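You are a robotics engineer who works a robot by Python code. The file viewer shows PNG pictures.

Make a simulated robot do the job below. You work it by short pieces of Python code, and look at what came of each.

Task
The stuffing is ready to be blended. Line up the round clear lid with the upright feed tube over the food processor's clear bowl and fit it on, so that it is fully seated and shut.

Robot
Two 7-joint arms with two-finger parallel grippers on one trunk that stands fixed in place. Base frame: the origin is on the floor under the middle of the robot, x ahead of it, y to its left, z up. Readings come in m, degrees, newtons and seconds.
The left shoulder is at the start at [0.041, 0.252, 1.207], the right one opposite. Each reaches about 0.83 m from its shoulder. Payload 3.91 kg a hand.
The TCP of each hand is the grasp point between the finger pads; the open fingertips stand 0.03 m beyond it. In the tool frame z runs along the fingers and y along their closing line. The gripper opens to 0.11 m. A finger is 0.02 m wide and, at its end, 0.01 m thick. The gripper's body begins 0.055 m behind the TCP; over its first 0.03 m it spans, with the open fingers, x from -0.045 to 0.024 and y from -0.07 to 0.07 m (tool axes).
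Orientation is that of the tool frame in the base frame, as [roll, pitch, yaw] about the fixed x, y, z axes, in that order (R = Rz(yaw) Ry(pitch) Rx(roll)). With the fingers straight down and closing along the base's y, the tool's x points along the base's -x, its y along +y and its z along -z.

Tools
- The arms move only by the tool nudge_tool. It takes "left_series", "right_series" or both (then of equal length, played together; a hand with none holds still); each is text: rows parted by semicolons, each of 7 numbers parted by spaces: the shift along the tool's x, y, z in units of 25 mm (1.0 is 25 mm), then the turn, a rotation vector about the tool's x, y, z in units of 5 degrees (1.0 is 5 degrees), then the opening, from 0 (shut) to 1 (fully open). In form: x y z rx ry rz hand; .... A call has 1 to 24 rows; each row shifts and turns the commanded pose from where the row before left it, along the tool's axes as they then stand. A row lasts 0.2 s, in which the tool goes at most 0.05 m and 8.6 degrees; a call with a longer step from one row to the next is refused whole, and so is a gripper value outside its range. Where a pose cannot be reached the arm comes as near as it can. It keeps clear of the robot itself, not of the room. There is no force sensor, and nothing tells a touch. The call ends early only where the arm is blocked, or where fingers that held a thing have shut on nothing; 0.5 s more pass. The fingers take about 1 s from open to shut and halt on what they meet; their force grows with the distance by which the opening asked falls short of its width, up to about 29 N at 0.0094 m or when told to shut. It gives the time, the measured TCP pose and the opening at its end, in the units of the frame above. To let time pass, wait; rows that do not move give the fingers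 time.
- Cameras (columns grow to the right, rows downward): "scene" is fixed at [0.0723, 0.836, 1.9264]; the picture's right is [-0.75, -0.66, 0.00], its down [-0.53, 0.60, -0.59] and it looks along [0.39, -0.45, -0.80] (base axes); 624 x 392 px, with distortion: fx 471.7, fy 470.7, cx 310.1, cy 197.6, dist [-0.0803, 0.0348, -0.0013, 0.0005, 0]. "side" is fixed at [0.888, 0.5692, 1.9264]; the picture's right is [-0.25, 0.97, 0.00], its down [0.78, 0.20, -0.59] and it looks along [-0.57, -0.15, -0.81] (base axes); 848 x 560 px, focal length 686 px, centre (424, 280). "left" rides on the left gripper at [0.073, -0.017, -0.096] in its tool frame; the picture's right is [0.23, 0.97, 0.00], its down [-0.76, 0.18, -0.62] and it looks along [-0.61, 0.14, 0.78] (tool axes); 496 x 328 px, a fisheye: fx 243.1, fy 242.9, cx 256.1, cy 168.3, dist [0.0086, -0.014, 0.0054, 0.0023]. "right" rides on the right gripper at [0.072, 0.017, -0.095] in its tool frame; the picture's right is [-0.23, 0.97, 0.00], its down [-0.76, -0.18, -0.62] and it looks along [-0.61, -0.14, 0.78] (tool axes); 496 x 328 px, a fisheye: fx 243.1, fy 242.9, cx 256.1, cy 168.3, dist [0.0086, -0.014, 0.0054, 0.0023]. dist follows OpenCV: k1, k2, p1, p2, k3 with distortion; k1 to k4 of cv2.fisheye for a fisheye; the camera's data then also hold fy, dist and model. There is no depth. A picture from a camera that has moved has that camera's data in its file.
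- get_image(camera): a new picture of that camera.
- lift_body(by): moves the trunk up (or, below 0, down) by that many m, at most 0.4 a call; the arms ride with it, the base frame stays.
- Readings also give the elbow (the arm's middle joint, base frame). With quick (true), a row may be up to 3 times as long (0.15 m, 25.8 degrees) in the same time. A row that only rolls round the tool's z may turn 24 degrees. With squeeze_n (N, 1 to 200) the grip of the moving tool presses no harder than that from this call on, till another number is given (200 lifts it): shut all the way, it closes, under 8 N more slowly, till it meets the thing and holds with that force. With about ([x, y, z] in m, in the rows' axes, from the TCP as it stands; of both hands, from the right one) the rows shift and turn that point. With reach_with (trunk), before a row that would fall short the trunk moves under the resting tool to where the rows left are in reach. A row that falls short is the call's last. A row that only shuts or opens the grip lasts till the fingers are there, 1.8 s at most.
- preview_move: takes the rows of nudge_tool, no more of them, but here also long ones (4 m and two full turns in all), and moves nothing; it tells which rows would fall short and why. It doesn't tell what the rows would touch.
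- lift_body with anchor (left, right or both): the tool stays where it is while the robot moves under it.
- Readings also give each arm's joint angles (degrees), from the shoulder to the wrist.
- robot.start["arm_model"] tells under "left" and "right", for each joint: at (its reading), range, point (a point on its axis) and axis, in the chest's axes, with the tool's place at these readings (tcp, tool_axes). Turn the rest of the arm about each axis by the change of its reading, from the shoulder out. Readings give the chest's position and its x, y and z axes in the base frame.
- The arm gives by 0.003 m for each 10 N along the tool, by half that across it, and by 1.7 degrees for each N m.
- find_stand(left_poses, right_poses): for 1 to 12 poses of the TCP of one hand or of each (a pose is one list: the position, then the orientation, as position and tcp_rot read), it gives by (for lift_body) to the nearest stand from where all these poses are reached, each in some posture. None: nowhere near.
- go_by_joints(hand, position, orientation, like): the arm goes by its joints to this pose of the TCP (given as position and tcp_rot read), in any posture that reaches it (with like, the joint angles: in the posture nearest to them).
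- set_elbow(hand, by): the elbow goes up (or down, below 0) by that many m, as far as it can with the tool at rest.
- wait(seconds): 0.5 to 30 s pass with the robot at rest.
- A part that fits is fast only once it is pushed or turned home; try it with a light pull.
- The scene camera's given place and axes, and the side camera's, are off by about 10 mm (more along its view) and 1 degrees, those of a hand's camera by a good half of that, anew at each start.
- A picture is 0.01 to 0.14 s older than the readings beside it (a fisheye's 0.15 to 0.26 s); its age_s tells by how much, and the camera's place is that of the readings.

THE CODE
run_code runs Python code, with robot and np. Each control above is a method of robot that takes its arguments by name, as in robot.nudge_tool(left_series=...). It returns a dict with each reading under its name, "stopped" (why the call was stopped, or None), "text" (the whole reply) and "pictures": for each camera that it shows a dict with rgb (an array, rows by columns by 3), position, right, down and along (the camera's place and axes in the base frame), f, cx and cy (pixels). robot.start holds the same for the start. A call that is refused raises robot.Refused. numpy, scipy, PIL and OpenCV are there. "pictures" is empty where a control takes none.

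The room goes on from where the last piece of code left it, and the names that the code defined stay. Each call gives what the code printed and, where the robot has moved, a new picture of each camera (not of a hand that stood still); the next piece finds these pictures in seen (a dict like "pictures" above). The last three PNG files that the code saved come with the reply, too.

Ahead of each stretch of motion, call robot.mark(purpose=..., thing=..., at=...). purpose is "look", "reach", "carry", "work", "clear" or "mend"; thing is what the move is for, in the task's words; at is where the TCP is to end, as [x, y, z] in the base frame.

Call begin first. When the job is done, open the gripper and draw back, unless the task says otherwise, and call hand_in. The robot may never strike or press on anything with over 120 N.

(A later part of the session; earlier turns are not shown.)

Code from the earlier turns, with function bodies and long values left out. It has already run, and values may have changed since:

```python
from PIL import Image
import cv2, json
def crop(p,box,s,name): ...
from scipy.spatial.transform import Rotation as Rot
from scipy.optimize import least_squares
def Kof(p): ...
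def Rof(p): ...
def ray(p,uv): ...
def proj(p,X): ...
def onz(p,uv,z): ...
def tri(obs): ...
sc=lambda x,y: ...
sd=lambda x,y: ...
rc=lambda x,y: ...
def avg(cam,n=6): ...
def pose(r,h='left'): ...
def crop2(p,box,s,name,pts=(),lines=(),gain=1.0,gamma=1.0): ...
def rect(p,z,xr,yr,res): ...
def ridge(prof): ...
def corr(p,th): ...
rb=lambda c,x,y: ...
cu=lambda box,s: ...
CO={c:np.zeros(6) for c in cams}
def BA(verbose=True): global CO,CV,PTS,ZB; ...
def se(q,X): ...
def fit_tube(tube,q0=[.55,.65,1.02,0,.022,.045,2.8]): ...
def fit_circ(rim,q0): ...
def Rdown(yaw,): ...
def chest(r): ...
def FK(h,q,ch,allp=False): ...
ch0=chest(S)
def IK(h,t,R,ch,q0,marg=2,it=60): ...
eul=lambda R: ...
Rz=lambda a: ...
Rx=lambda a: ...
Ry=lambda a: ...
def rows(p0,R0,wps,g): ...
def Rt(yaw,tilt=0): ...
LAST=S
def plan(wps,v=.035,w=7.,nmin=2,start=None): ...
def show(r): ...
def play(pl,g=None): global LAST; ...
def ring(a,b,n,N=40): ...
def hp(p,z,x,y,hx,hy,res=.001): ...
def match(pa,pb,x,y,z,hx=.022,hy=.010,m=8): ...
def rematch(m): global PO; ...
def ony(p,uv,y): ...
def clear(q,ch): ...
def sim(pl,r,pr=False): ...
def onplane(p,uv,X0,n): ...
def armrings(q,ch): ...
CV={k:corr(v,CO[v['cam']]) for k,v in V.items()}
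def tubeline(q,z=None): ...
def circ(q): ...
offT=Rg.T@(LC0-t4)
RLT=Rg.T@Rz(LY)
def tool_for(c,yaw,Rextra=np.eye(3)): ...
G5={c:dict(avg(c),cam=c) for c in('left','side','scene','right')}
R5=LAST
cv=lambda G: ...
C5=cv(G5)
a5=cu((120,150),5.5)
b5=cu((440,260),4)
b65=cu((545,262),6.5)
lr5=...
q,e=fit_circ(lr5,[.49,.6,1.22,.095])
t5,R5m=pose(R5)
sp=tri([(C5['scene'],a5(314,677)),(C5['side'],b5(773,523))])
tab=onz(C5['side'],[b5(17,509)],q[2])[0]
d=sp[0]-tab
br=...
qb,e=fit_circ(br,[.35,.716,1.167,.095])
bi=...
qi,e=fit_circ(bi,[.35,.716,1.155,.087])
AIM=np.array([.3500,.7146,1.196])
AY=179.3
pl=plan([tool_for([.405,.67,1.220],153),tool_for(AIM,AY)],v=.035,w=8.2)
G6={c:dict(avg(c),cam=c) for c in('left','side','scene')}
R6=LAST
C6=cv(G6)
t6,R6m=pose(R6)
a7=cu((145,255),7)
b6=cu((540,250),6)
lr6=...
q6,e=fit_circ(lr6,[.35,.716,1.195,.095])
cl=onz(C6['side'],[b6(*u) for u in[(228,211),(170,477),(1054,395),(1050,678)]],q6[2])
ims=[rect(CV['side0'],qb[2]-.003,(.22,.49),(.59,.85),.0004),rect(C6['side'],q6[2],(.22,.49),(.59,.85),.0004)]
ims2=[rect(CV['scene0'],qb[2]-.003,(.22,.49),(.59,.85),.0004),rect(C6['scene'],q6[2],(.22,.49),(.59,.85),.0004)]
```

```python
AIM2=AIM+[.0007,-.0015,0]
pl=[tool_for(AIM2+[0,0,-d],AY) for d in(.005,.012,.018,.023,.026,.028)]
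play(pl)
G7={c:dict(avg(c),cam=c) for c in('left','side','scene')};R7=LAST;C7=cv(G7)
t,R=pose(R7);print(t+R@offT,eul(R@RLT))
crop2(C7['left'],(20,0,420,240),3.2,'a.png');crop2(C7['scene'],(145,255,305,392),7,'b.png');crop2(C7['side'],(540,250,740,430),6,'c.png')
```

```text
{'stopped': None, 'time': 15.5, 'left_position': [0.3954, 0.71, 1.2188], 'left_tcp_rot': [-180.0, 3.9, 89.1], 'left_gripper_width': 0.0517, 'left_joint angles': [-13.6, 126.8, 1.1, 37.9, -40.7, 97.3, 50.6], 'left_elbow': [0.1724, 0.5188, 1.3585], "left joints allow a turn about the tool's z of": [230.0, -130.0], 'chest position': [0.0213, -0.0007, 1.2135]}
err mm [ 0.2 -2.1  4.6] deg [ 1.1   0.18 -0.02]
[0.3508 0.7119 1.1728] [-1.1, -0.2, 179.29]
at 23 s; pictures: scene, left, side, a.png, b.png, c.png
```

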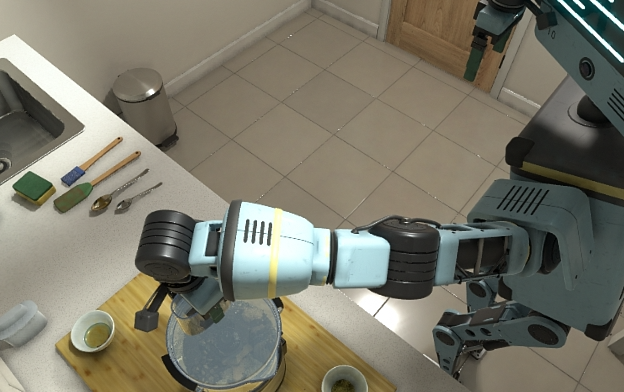

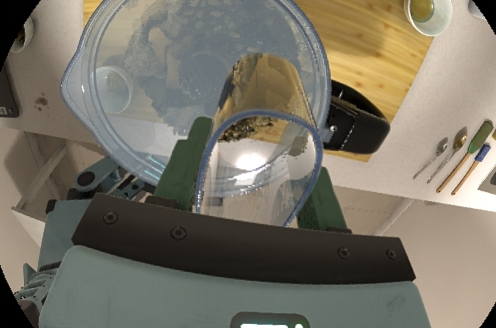

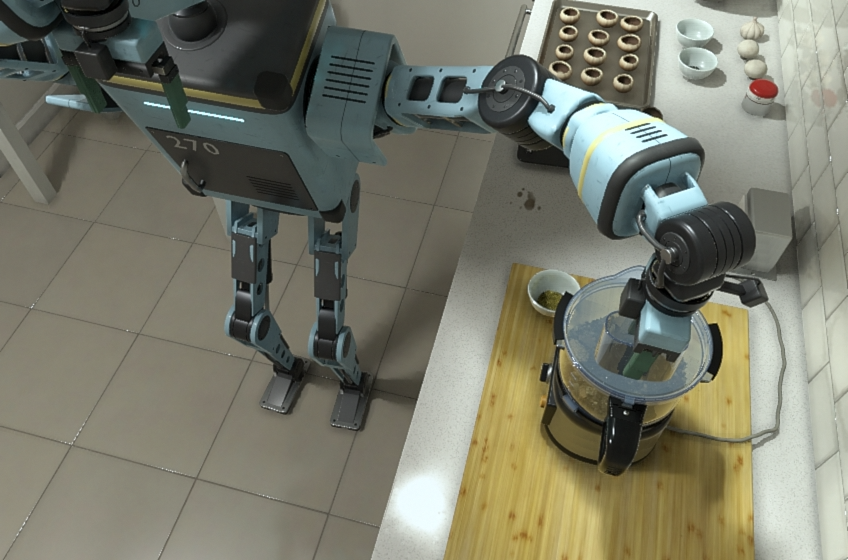

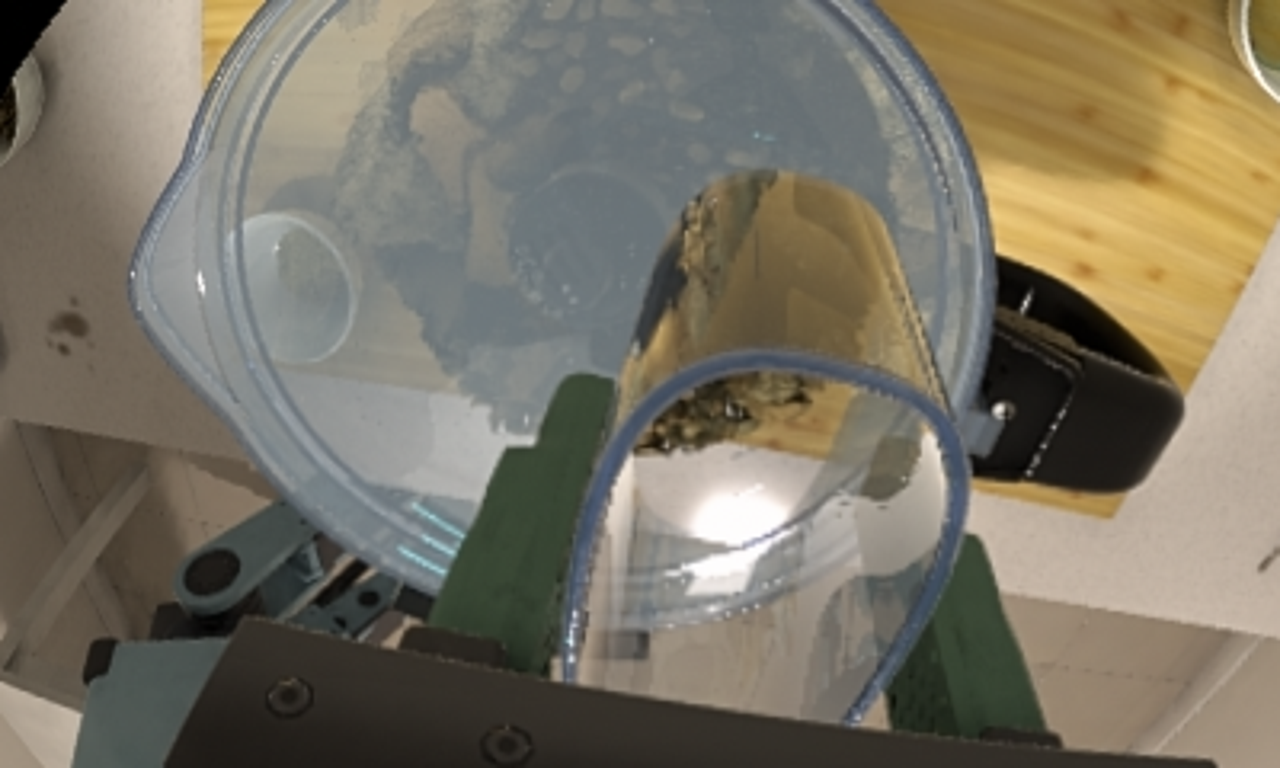

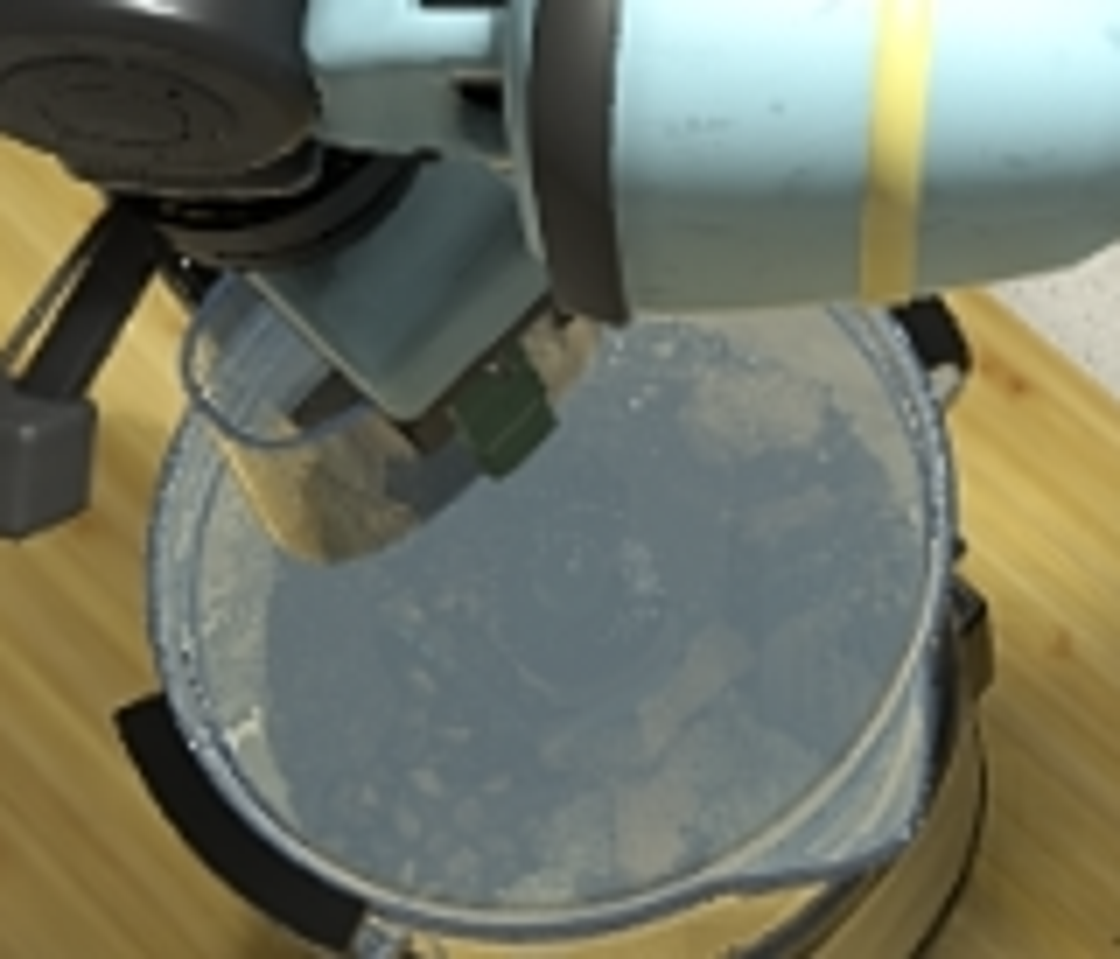

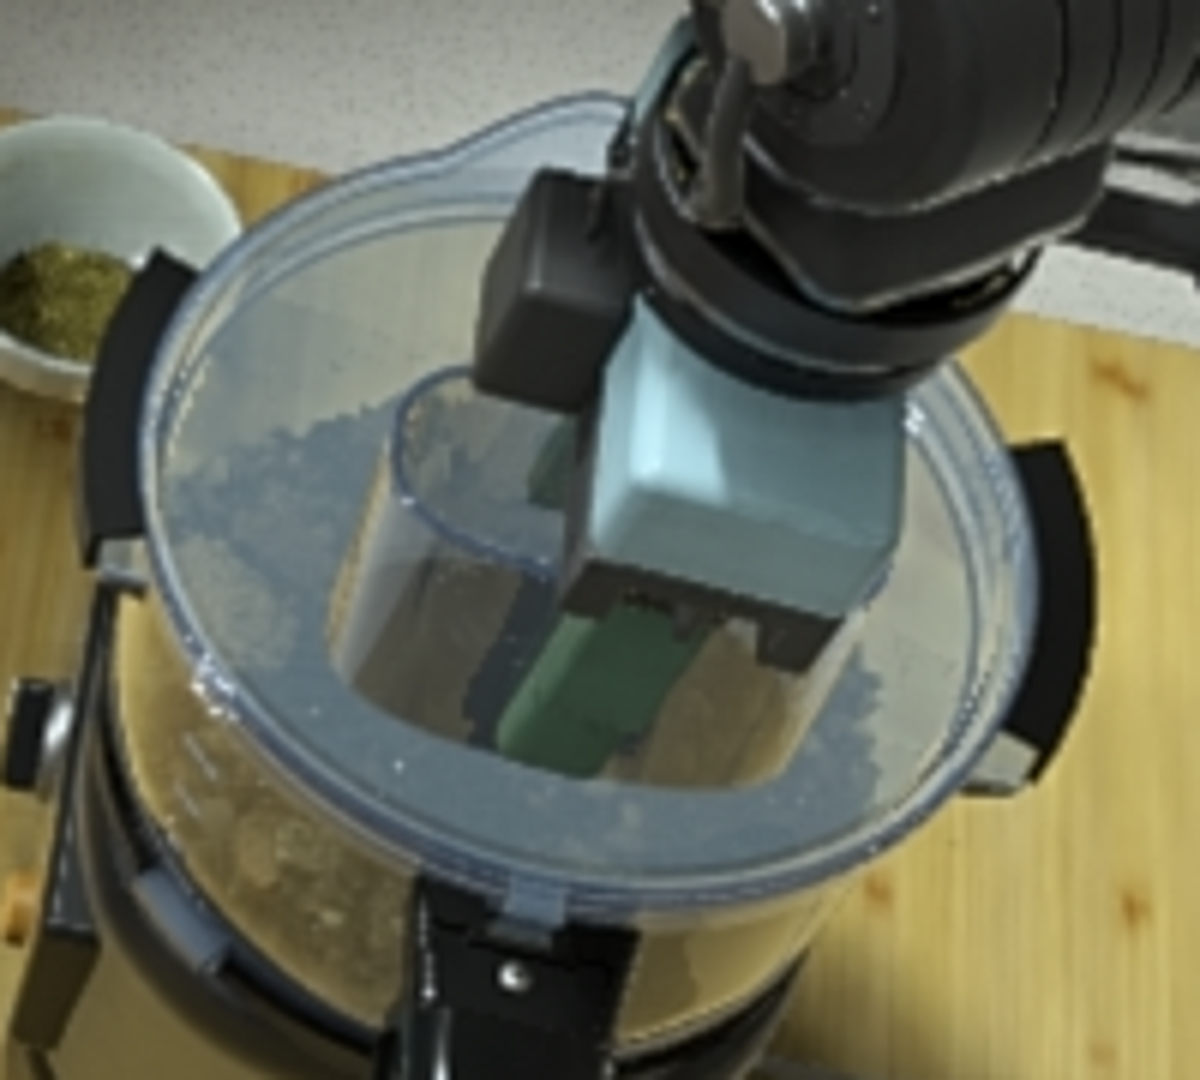

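```python
def track(pa,pb,uv,guess,h=5,m=5,up=4,clipv=70):
    f=lambda p:np.minimum(cv2.cvtColor(p['rgb'],cv2.COLOR_RGB2GRAY).astype(np.float32),clipv)
    def patch(g,c,h):
        a=np.arange(-h*up,h*up+1)/up;X,Y=np.meshgrid(a+c[0],a+c[1]);return cv2.remap(g,X.astype(np.float32),Y.astype(np.float32),cv2.INTER_CUBIC,borderMode=cv2.BORDER_REPLICATE)
    c=cv2.matchTemplate(patch(f(pb),guess,h+m),patch(f(pa),uv,h),cv2.TM_CCOEFF_NORMED);a,b=np.unravel_index(c.argmax(),c.shape)
    return np.array(guess)+[b/up-m,a/up-m],c.max()
def lidpose(Cn,r):
    t,R=pose(r);feat=[('side',b6(205,205)),('side',b6(140,470)),('side',b6(1082,400)),('side',b6(1075,685)),('scene',a7(112,690)),('scene',a7(935,320)),('scene',a7(325,910))]
    X6=np.array([onz(C6[c],[u],q6[2])[0] for c,u in feat]);Xp=(X6-t6)@R6m@R.T+t if r.get('left_gripper_width',1)<.055 else X6+[0,-.002,-.027]
    ob=[track(C6[c],Cn[c],u,proj(Cn[c],x)[0]) for (c,u),x in zip(feat,Xp)]
    def res(v):
        X=(X6-q6[:3])@Rot.from_rotvec(v[3:]).as_matrix().T+v[:3]
        return np.r_[np.concatenate([proj(Cn[c],x)[0]-o[0] for (c,u),x,o in zip(feat,X,ob)]),v[4]*5]
    o=least_squares(res,np.r_[q6[:3],0,0,0],loss='soft_l1',f_scale=.4);print('lid',o.x[:3],np.degrees(o.x[3:]).round(2),'rms',o.fun.std().round(2),[round(float(k[1]),2) for k in ob]);return o.x
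lidpose(C7,R7);print(qb,qi)
```

```text
lid [0.3508 0.7162 1.1722] [ 0.94  0.4  -0.06] rms 0.11 [0.99, 0.94, 0.99, 0.97, 0.97, 0.98, 0.98]
[0.3514 0.7168 1.1652 0.0946] [0.3512 0.7159 1.1547 0.0875]
at 23 s; pictures: none, as the robot has not moved
```

```python
robot.mark(purpose='work',thing='press the clear lid home on the bowl',at=[.396,.712,1.213])
pl=[tool_for(AIM2+[.0004*k,.0025*k,-.028-.007*k],AY,Rx(-1.3*k)) for k in(.33,.67,1,1)]
play(pl)
def look():
    G={c:dict(avg(c,3),cam=c) for c in('left','side','scene')};Cn=cv(G)
    t,R=pose(LAST);print(t+R@offT,eul(R@RLT));lidpose(Cn,LAST)
    crop2(Cn['left'],(20,0,420,240),3.2,'a.png');crop2(Cn['scene'],(145,255,305,392),7,'b.png');crop2(Cn['side'],(540,250,740,430),6,'c.png');return Cn
C8=look();R8=LAST
```

```text
{'stopped': None, 'time': 24.9, 'left_position': [0.3945, 0.7117, 1.2184], 'left_tcp_rot': [-179.8, 4.9, 88.9], 'left_gripper_width': 0.0516, 'left_joint angles': [-16.5, 126.7, 2.3, 34.4, -39.4, 99.1, 48.9], 'left_elbow': [0.1805, 0.5144, 1.3543], "left joints allow a turn about the tool's z of": [220.0, -130.0], 'chest position': [0.0204, -0.0035, 1.2134]}
err mm [-1.1 -4.  11.2] deg [ 1.41  0.39 -0.24]
[0.3497 0.713  1.1725] [-0.1, -0.4, 179.07]
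lid [0.3508 0.7164 1.1719] [1.12 0.48 0.24] rms 0.11 [0.99, 0.93, 0.98, 0.97, 0.98, 0.98, 0.97]
at 29 s; pictures: scene, side, a.png, b.png, c.png
```

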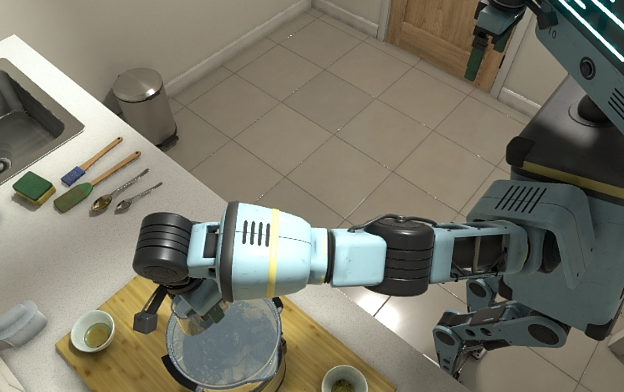

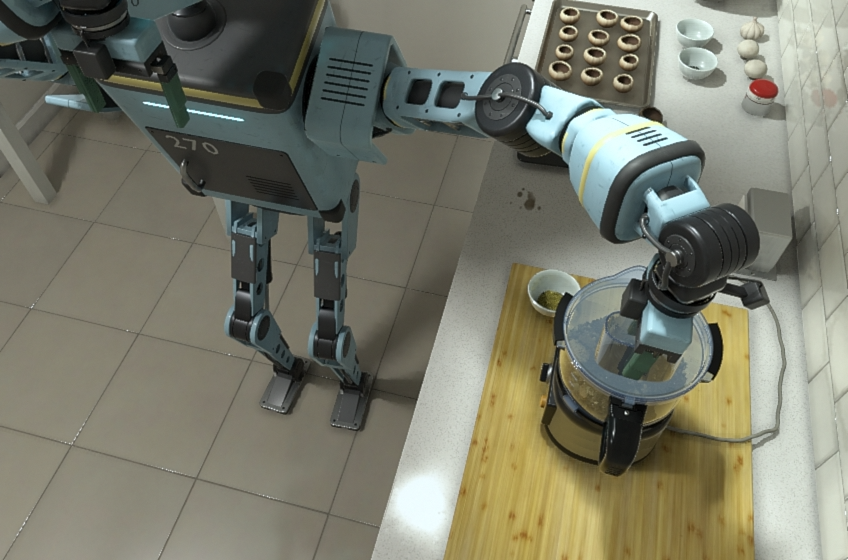

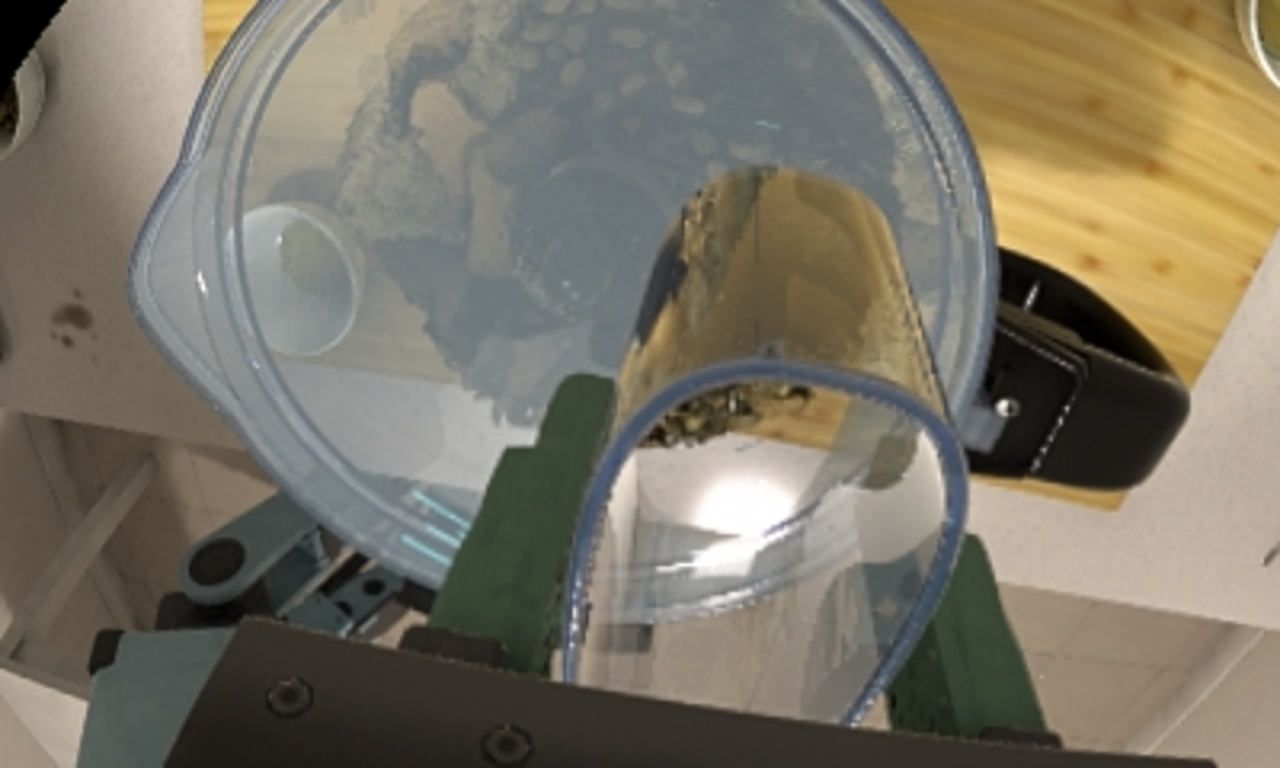

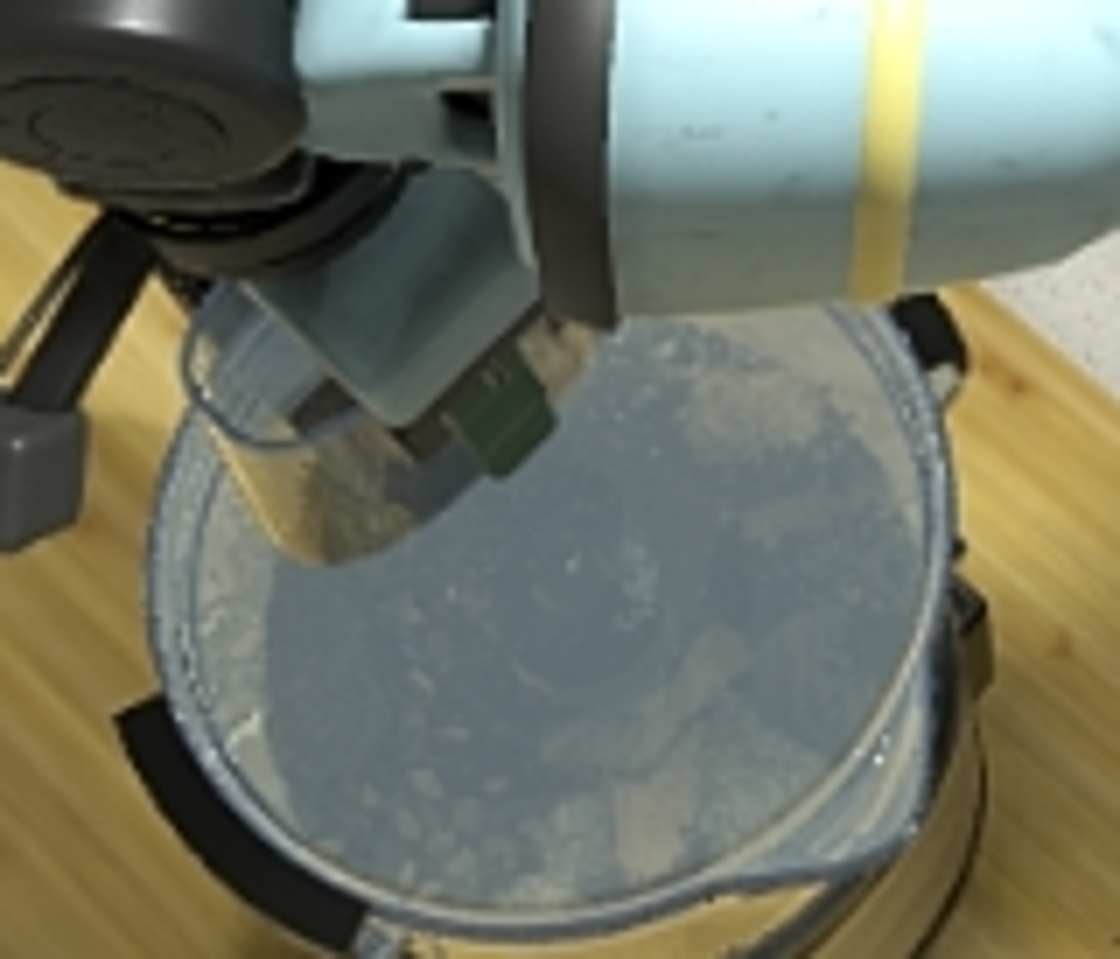

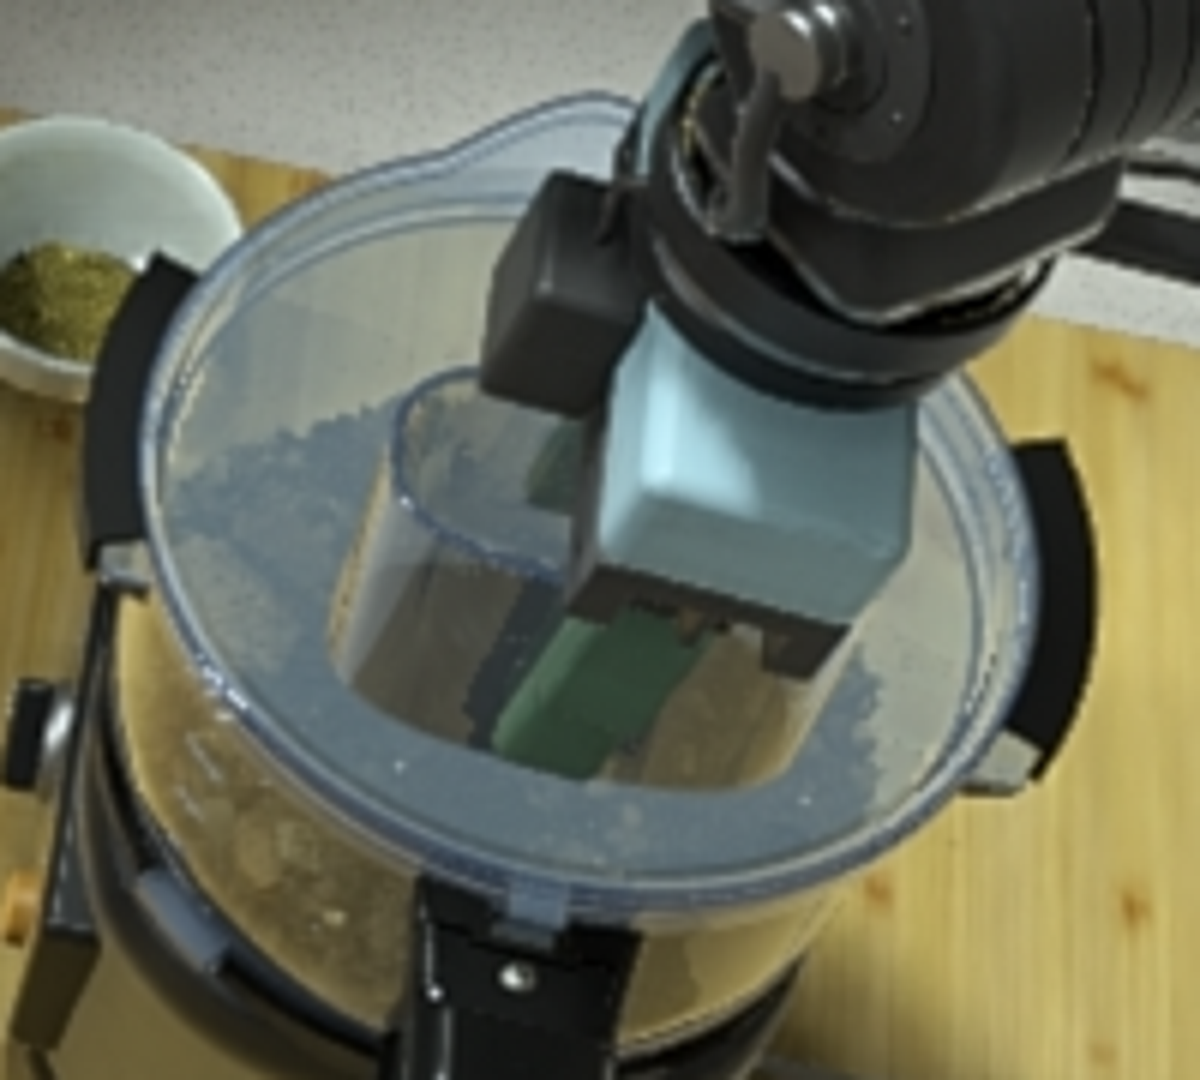

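```python
for r in(R6,R7,R8):print(r['chest position'],np.degrees(Rot.from_matrix(chest(r)[1]@ch0[1].T).as_rotvec()).round(2))
def tile(ps,boxes,s,name,gamma=.75):
    rowsI=[]
    for b in boxes:
        rowsI.append(np.hstack([cv2.resize((255*(p['rgb'][b[1]:b[3],b[0]:b[2]]/255.)**gamma).astype(np.uint8),None,fx=s,fy=s,interpolation=cv2.INTER_CUBIC) for p in ps]))
    Image.fromarray(np.vstack(rowsI)).save(name)
tile([CV['side0'],C6['side'],C8['side']],[(685,355,730,390),(545,320,590,355),(605,382,650,417)],11,'a.png')
tile([CV['scene0'],C6['scene'],C8['scene']],[(255,285,295,320),(150,345,190,380),(175,362,215,392)],12,'b.png')
crop2(C5['scene'],(150,195,190,235),22,'c.png',gamma=.6)
```

```text
[0.0207, 0.0011, 1.2129] [-0.01  0.05  0.  ]
[0.0213, -0.0007, 1.2135] [ 0.05 -0.01 -0.  ]
[0.0204, -0.0035, 1.2134] [ 0.14 -0.01 -0.  ]
at 29 s; pictures: a.png, b.png, c.png
```

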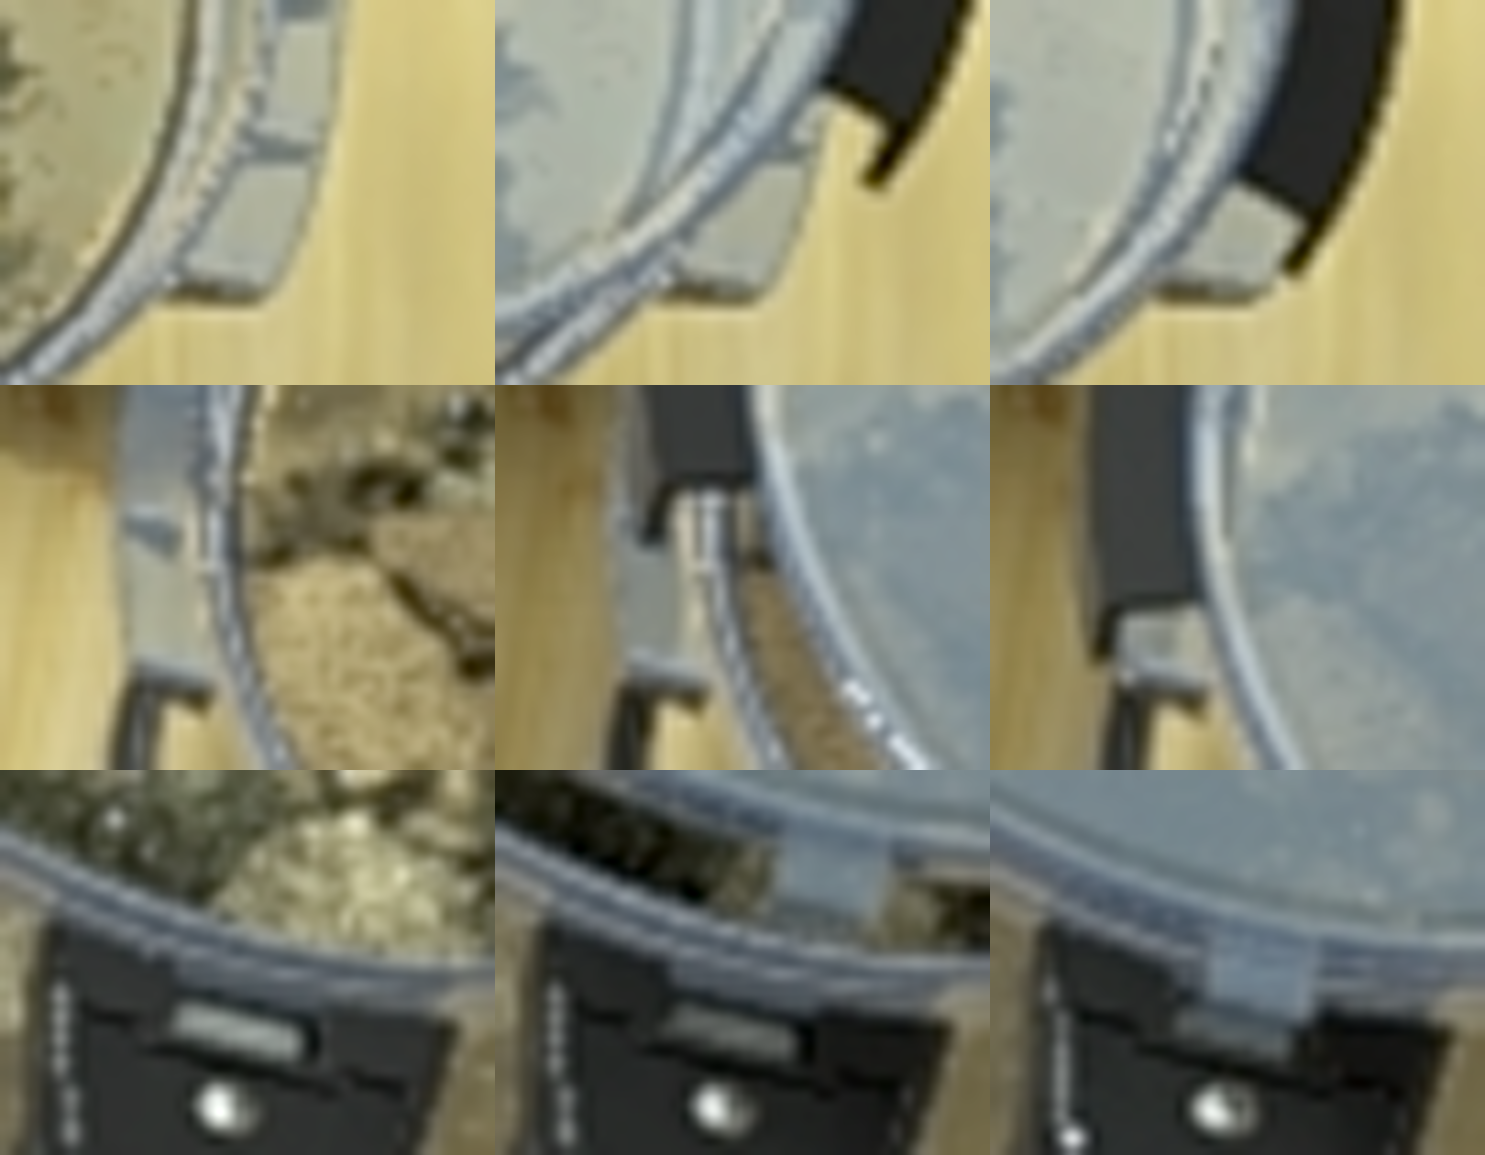

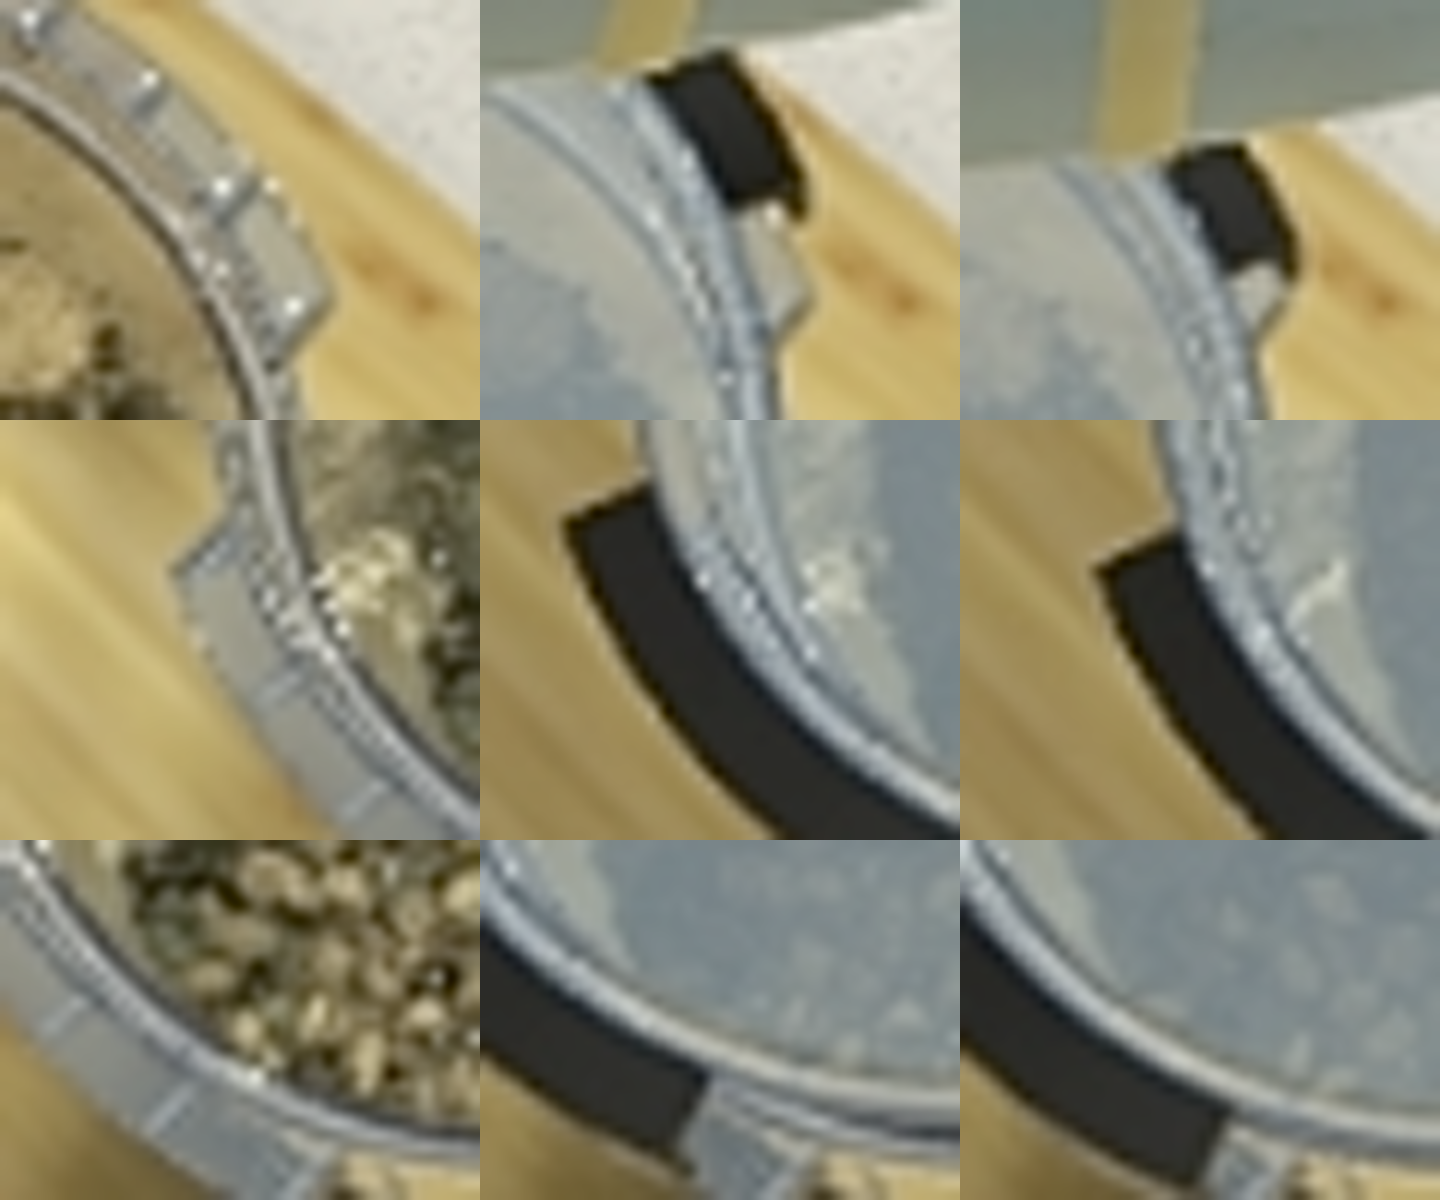

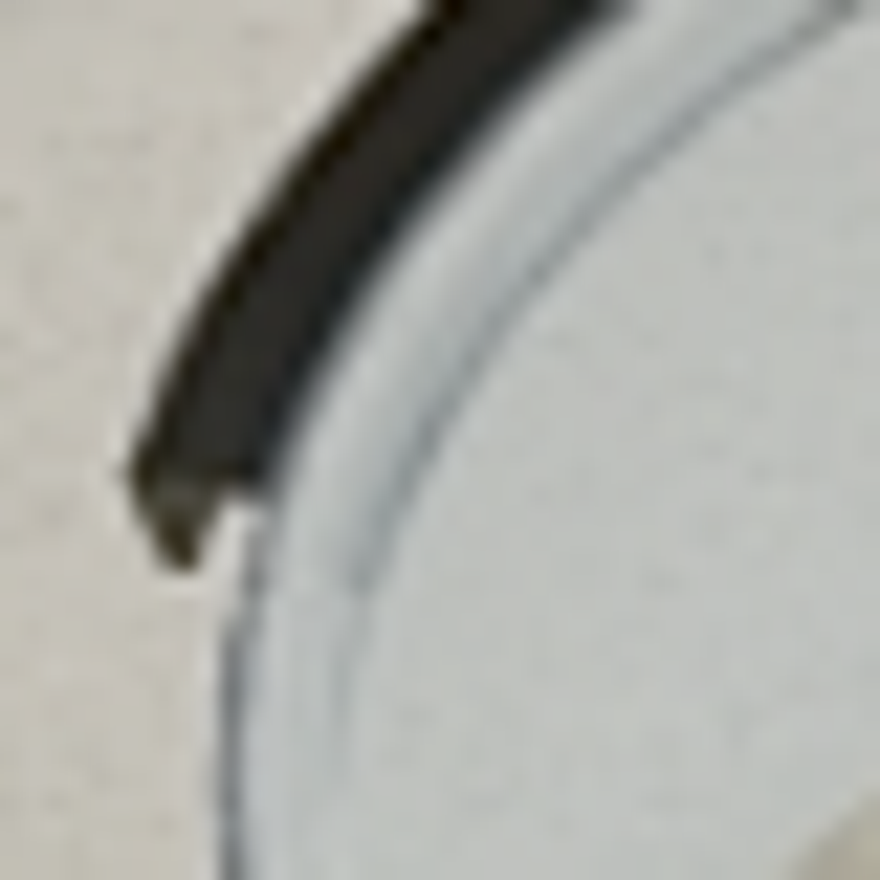

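```python
pl=[tool_for([.3508,y,z],AY,Rx(-1.3)) for y,z in((.7148,.168+1),(.7141,1.1725),(.7143,1.1725),(.7144,1.170),(.7146,1.167))]
play(pl)
C9=look();R9=LAST
```

```text
{'stopped': None, 'time': 34.0, 'left_position': [0.3947, 0.7125, 1.217], 'left_tcp_rot': [180.0, 5.6, 89.2], 'left_gripper_width': 0.0519, 'left_joint angles': [-16.6, 126.7, 2.4, 33.9, -38.9, 99.5, 49.0], 'left_elbow': [0.1787, 0.5174, 1.3528], "left joints allow a turn about the tool's z of": [220.0, -130.0], 'chest position': [0.0218, -0.0011, 1.2129]}
err mm [-0.6 -2.2  3.8] deg [0.7  0.21 0.08]
[0.35   0.7129 1.171 ] [0.6, -0.2, 179.38]
lid [0.3508 0.717  1.1721] [1.05 0.18 0.51] rms 0.12 [0.99, 0.93, 0.98, 0.98, 0.98, 0.98, 0.95]
at 38 s; pictures: scene, side, a.png, b.png, c.png
```

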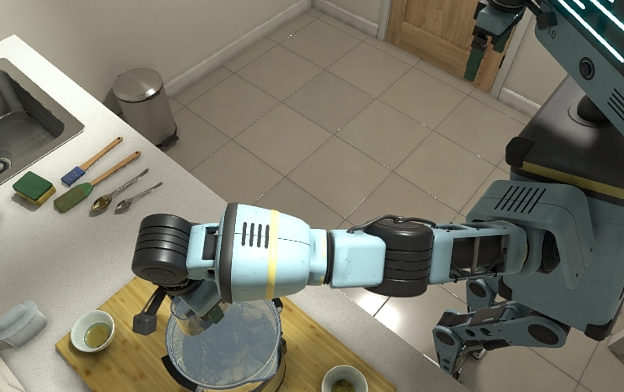

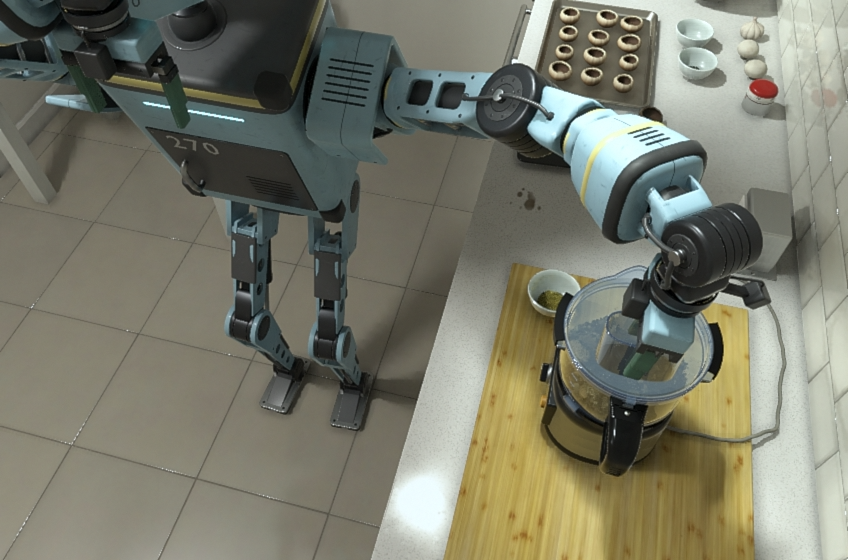

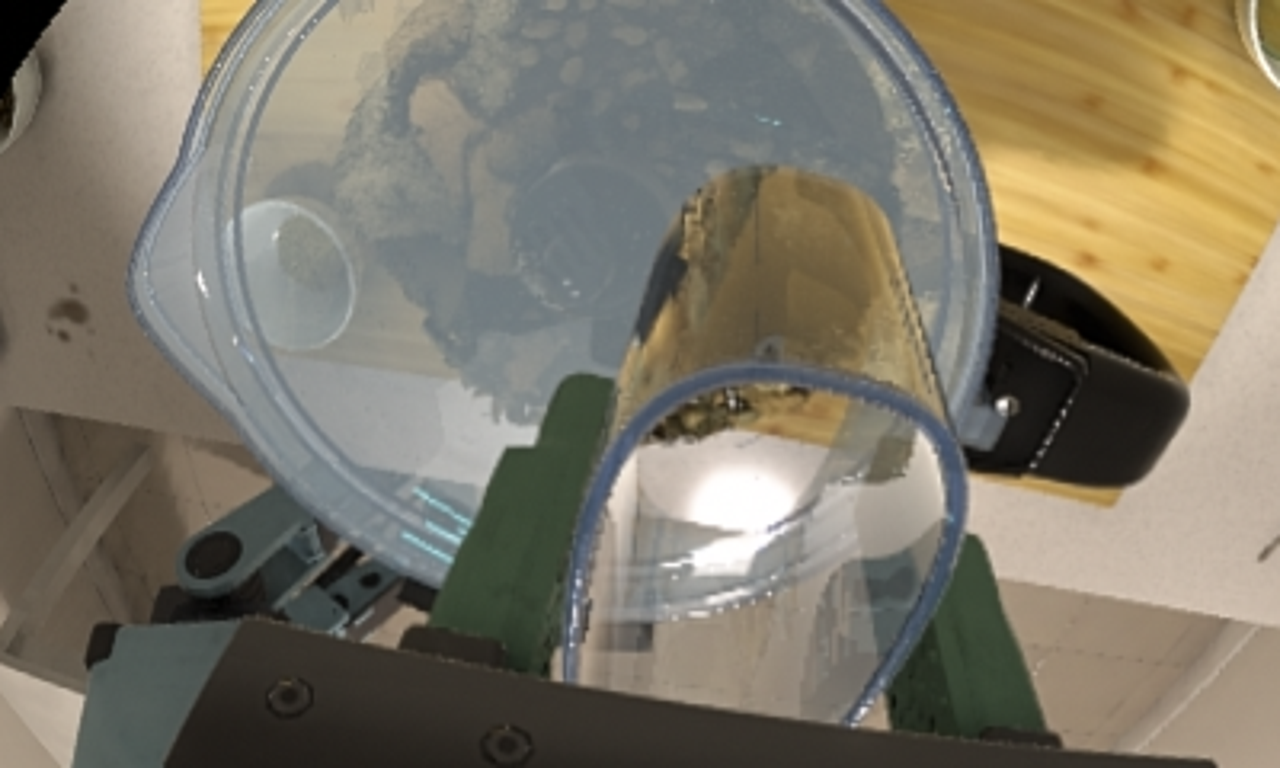

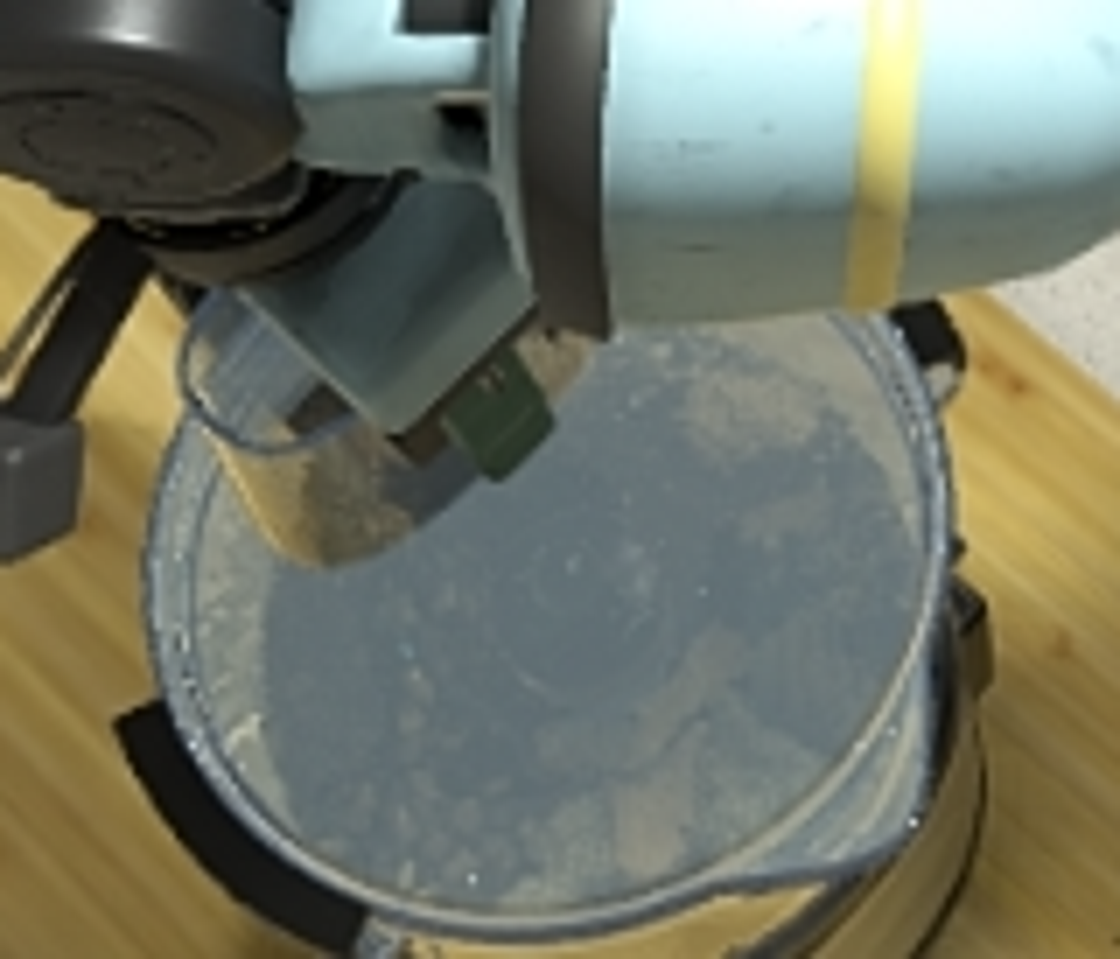

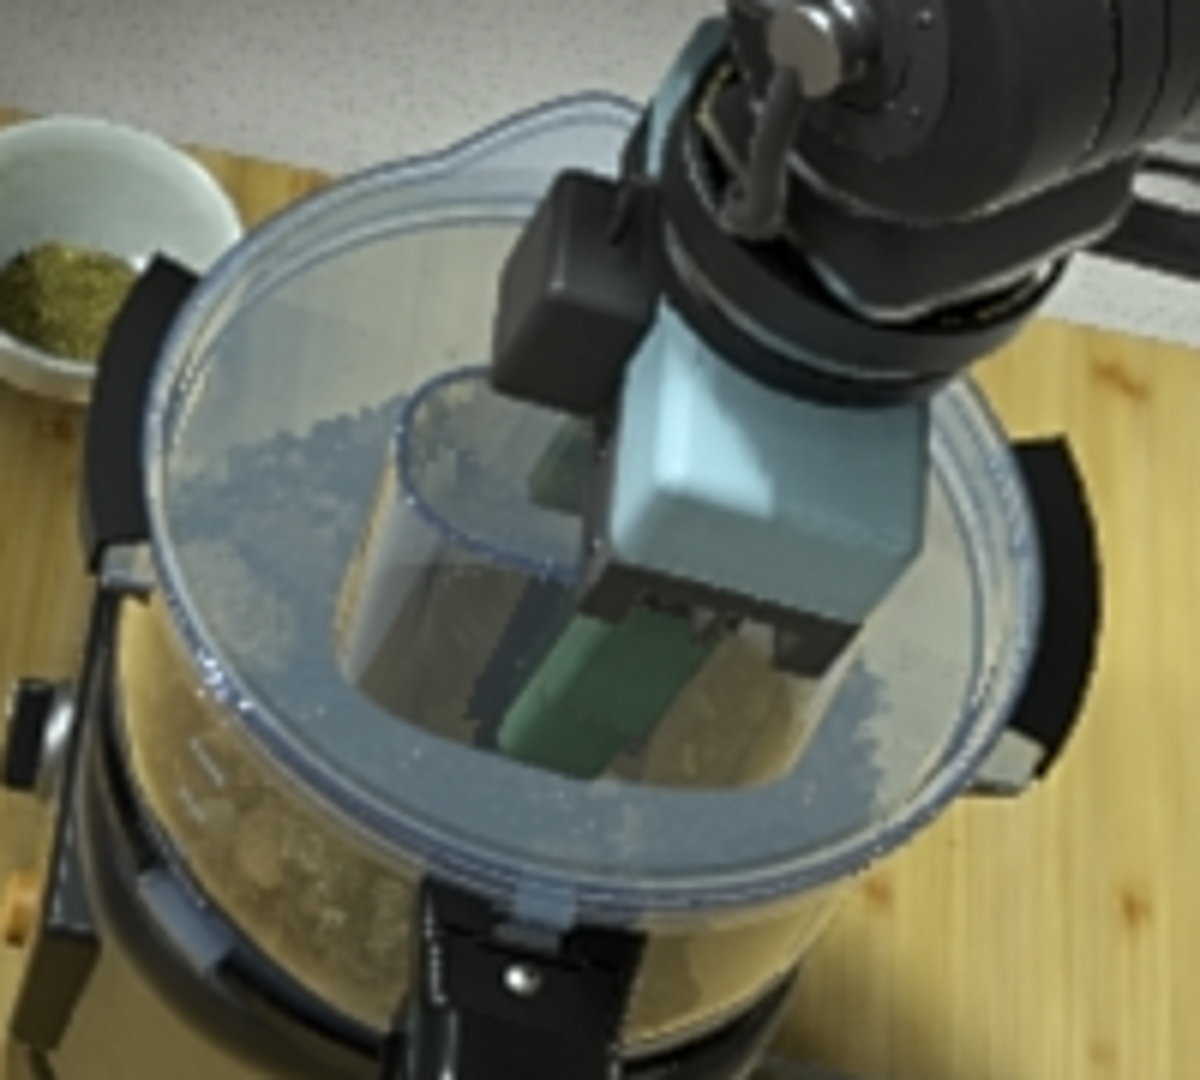

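```python
def polar(p,c,z,r0=.078,r1=.112,dr=.0002,R=np.eye(3)):
    a=np.radians(np.arange(0,360,.25));r=np.arange(r1,r0,-dr);A,Rr2=np.meshgrid(a,r)
    X=np.c_[(Rr2*np.cos(A)).ravel(),(Rr2*np.sin(A)).ravel(),np.zeros(A.size)]@R.T+[c[0],c[1],z]
    uv=proj(p,X).astype(np.float32);im=cv2.remap(p['rgb'],uv[:,0].reshape(A.shape),uv[:,1].reshape(A.shape),cv2.INTER_CUBIC)
    im[int(round((r1-.0946)/dr)),::8]=(255,0,0);im[::6,::180]=(255,0,0);return im
Image.fromarray(np.vstack([polar(CV['side0'],qb,qb[2]),polar(C7['side'],qb,qb[2]),polar(C6['side'],q6,q6[2]),polar(CV['scene0'],qb,qb[2]),polar(C7['scene'],qb,qb[2]),polar(C6['scene'],q6,q6[2])])).save('a.png')
crop2(C9['left'],(50,0,200,200),6,'b.png',gamma=1.6,gain=1.5);crop2(C9['left'],(200,0,350,200),6,'c.png',gamma=1.6,gain=1.5)
```

```text
at 38 s; pictures: a.png, b.png, c.png
```

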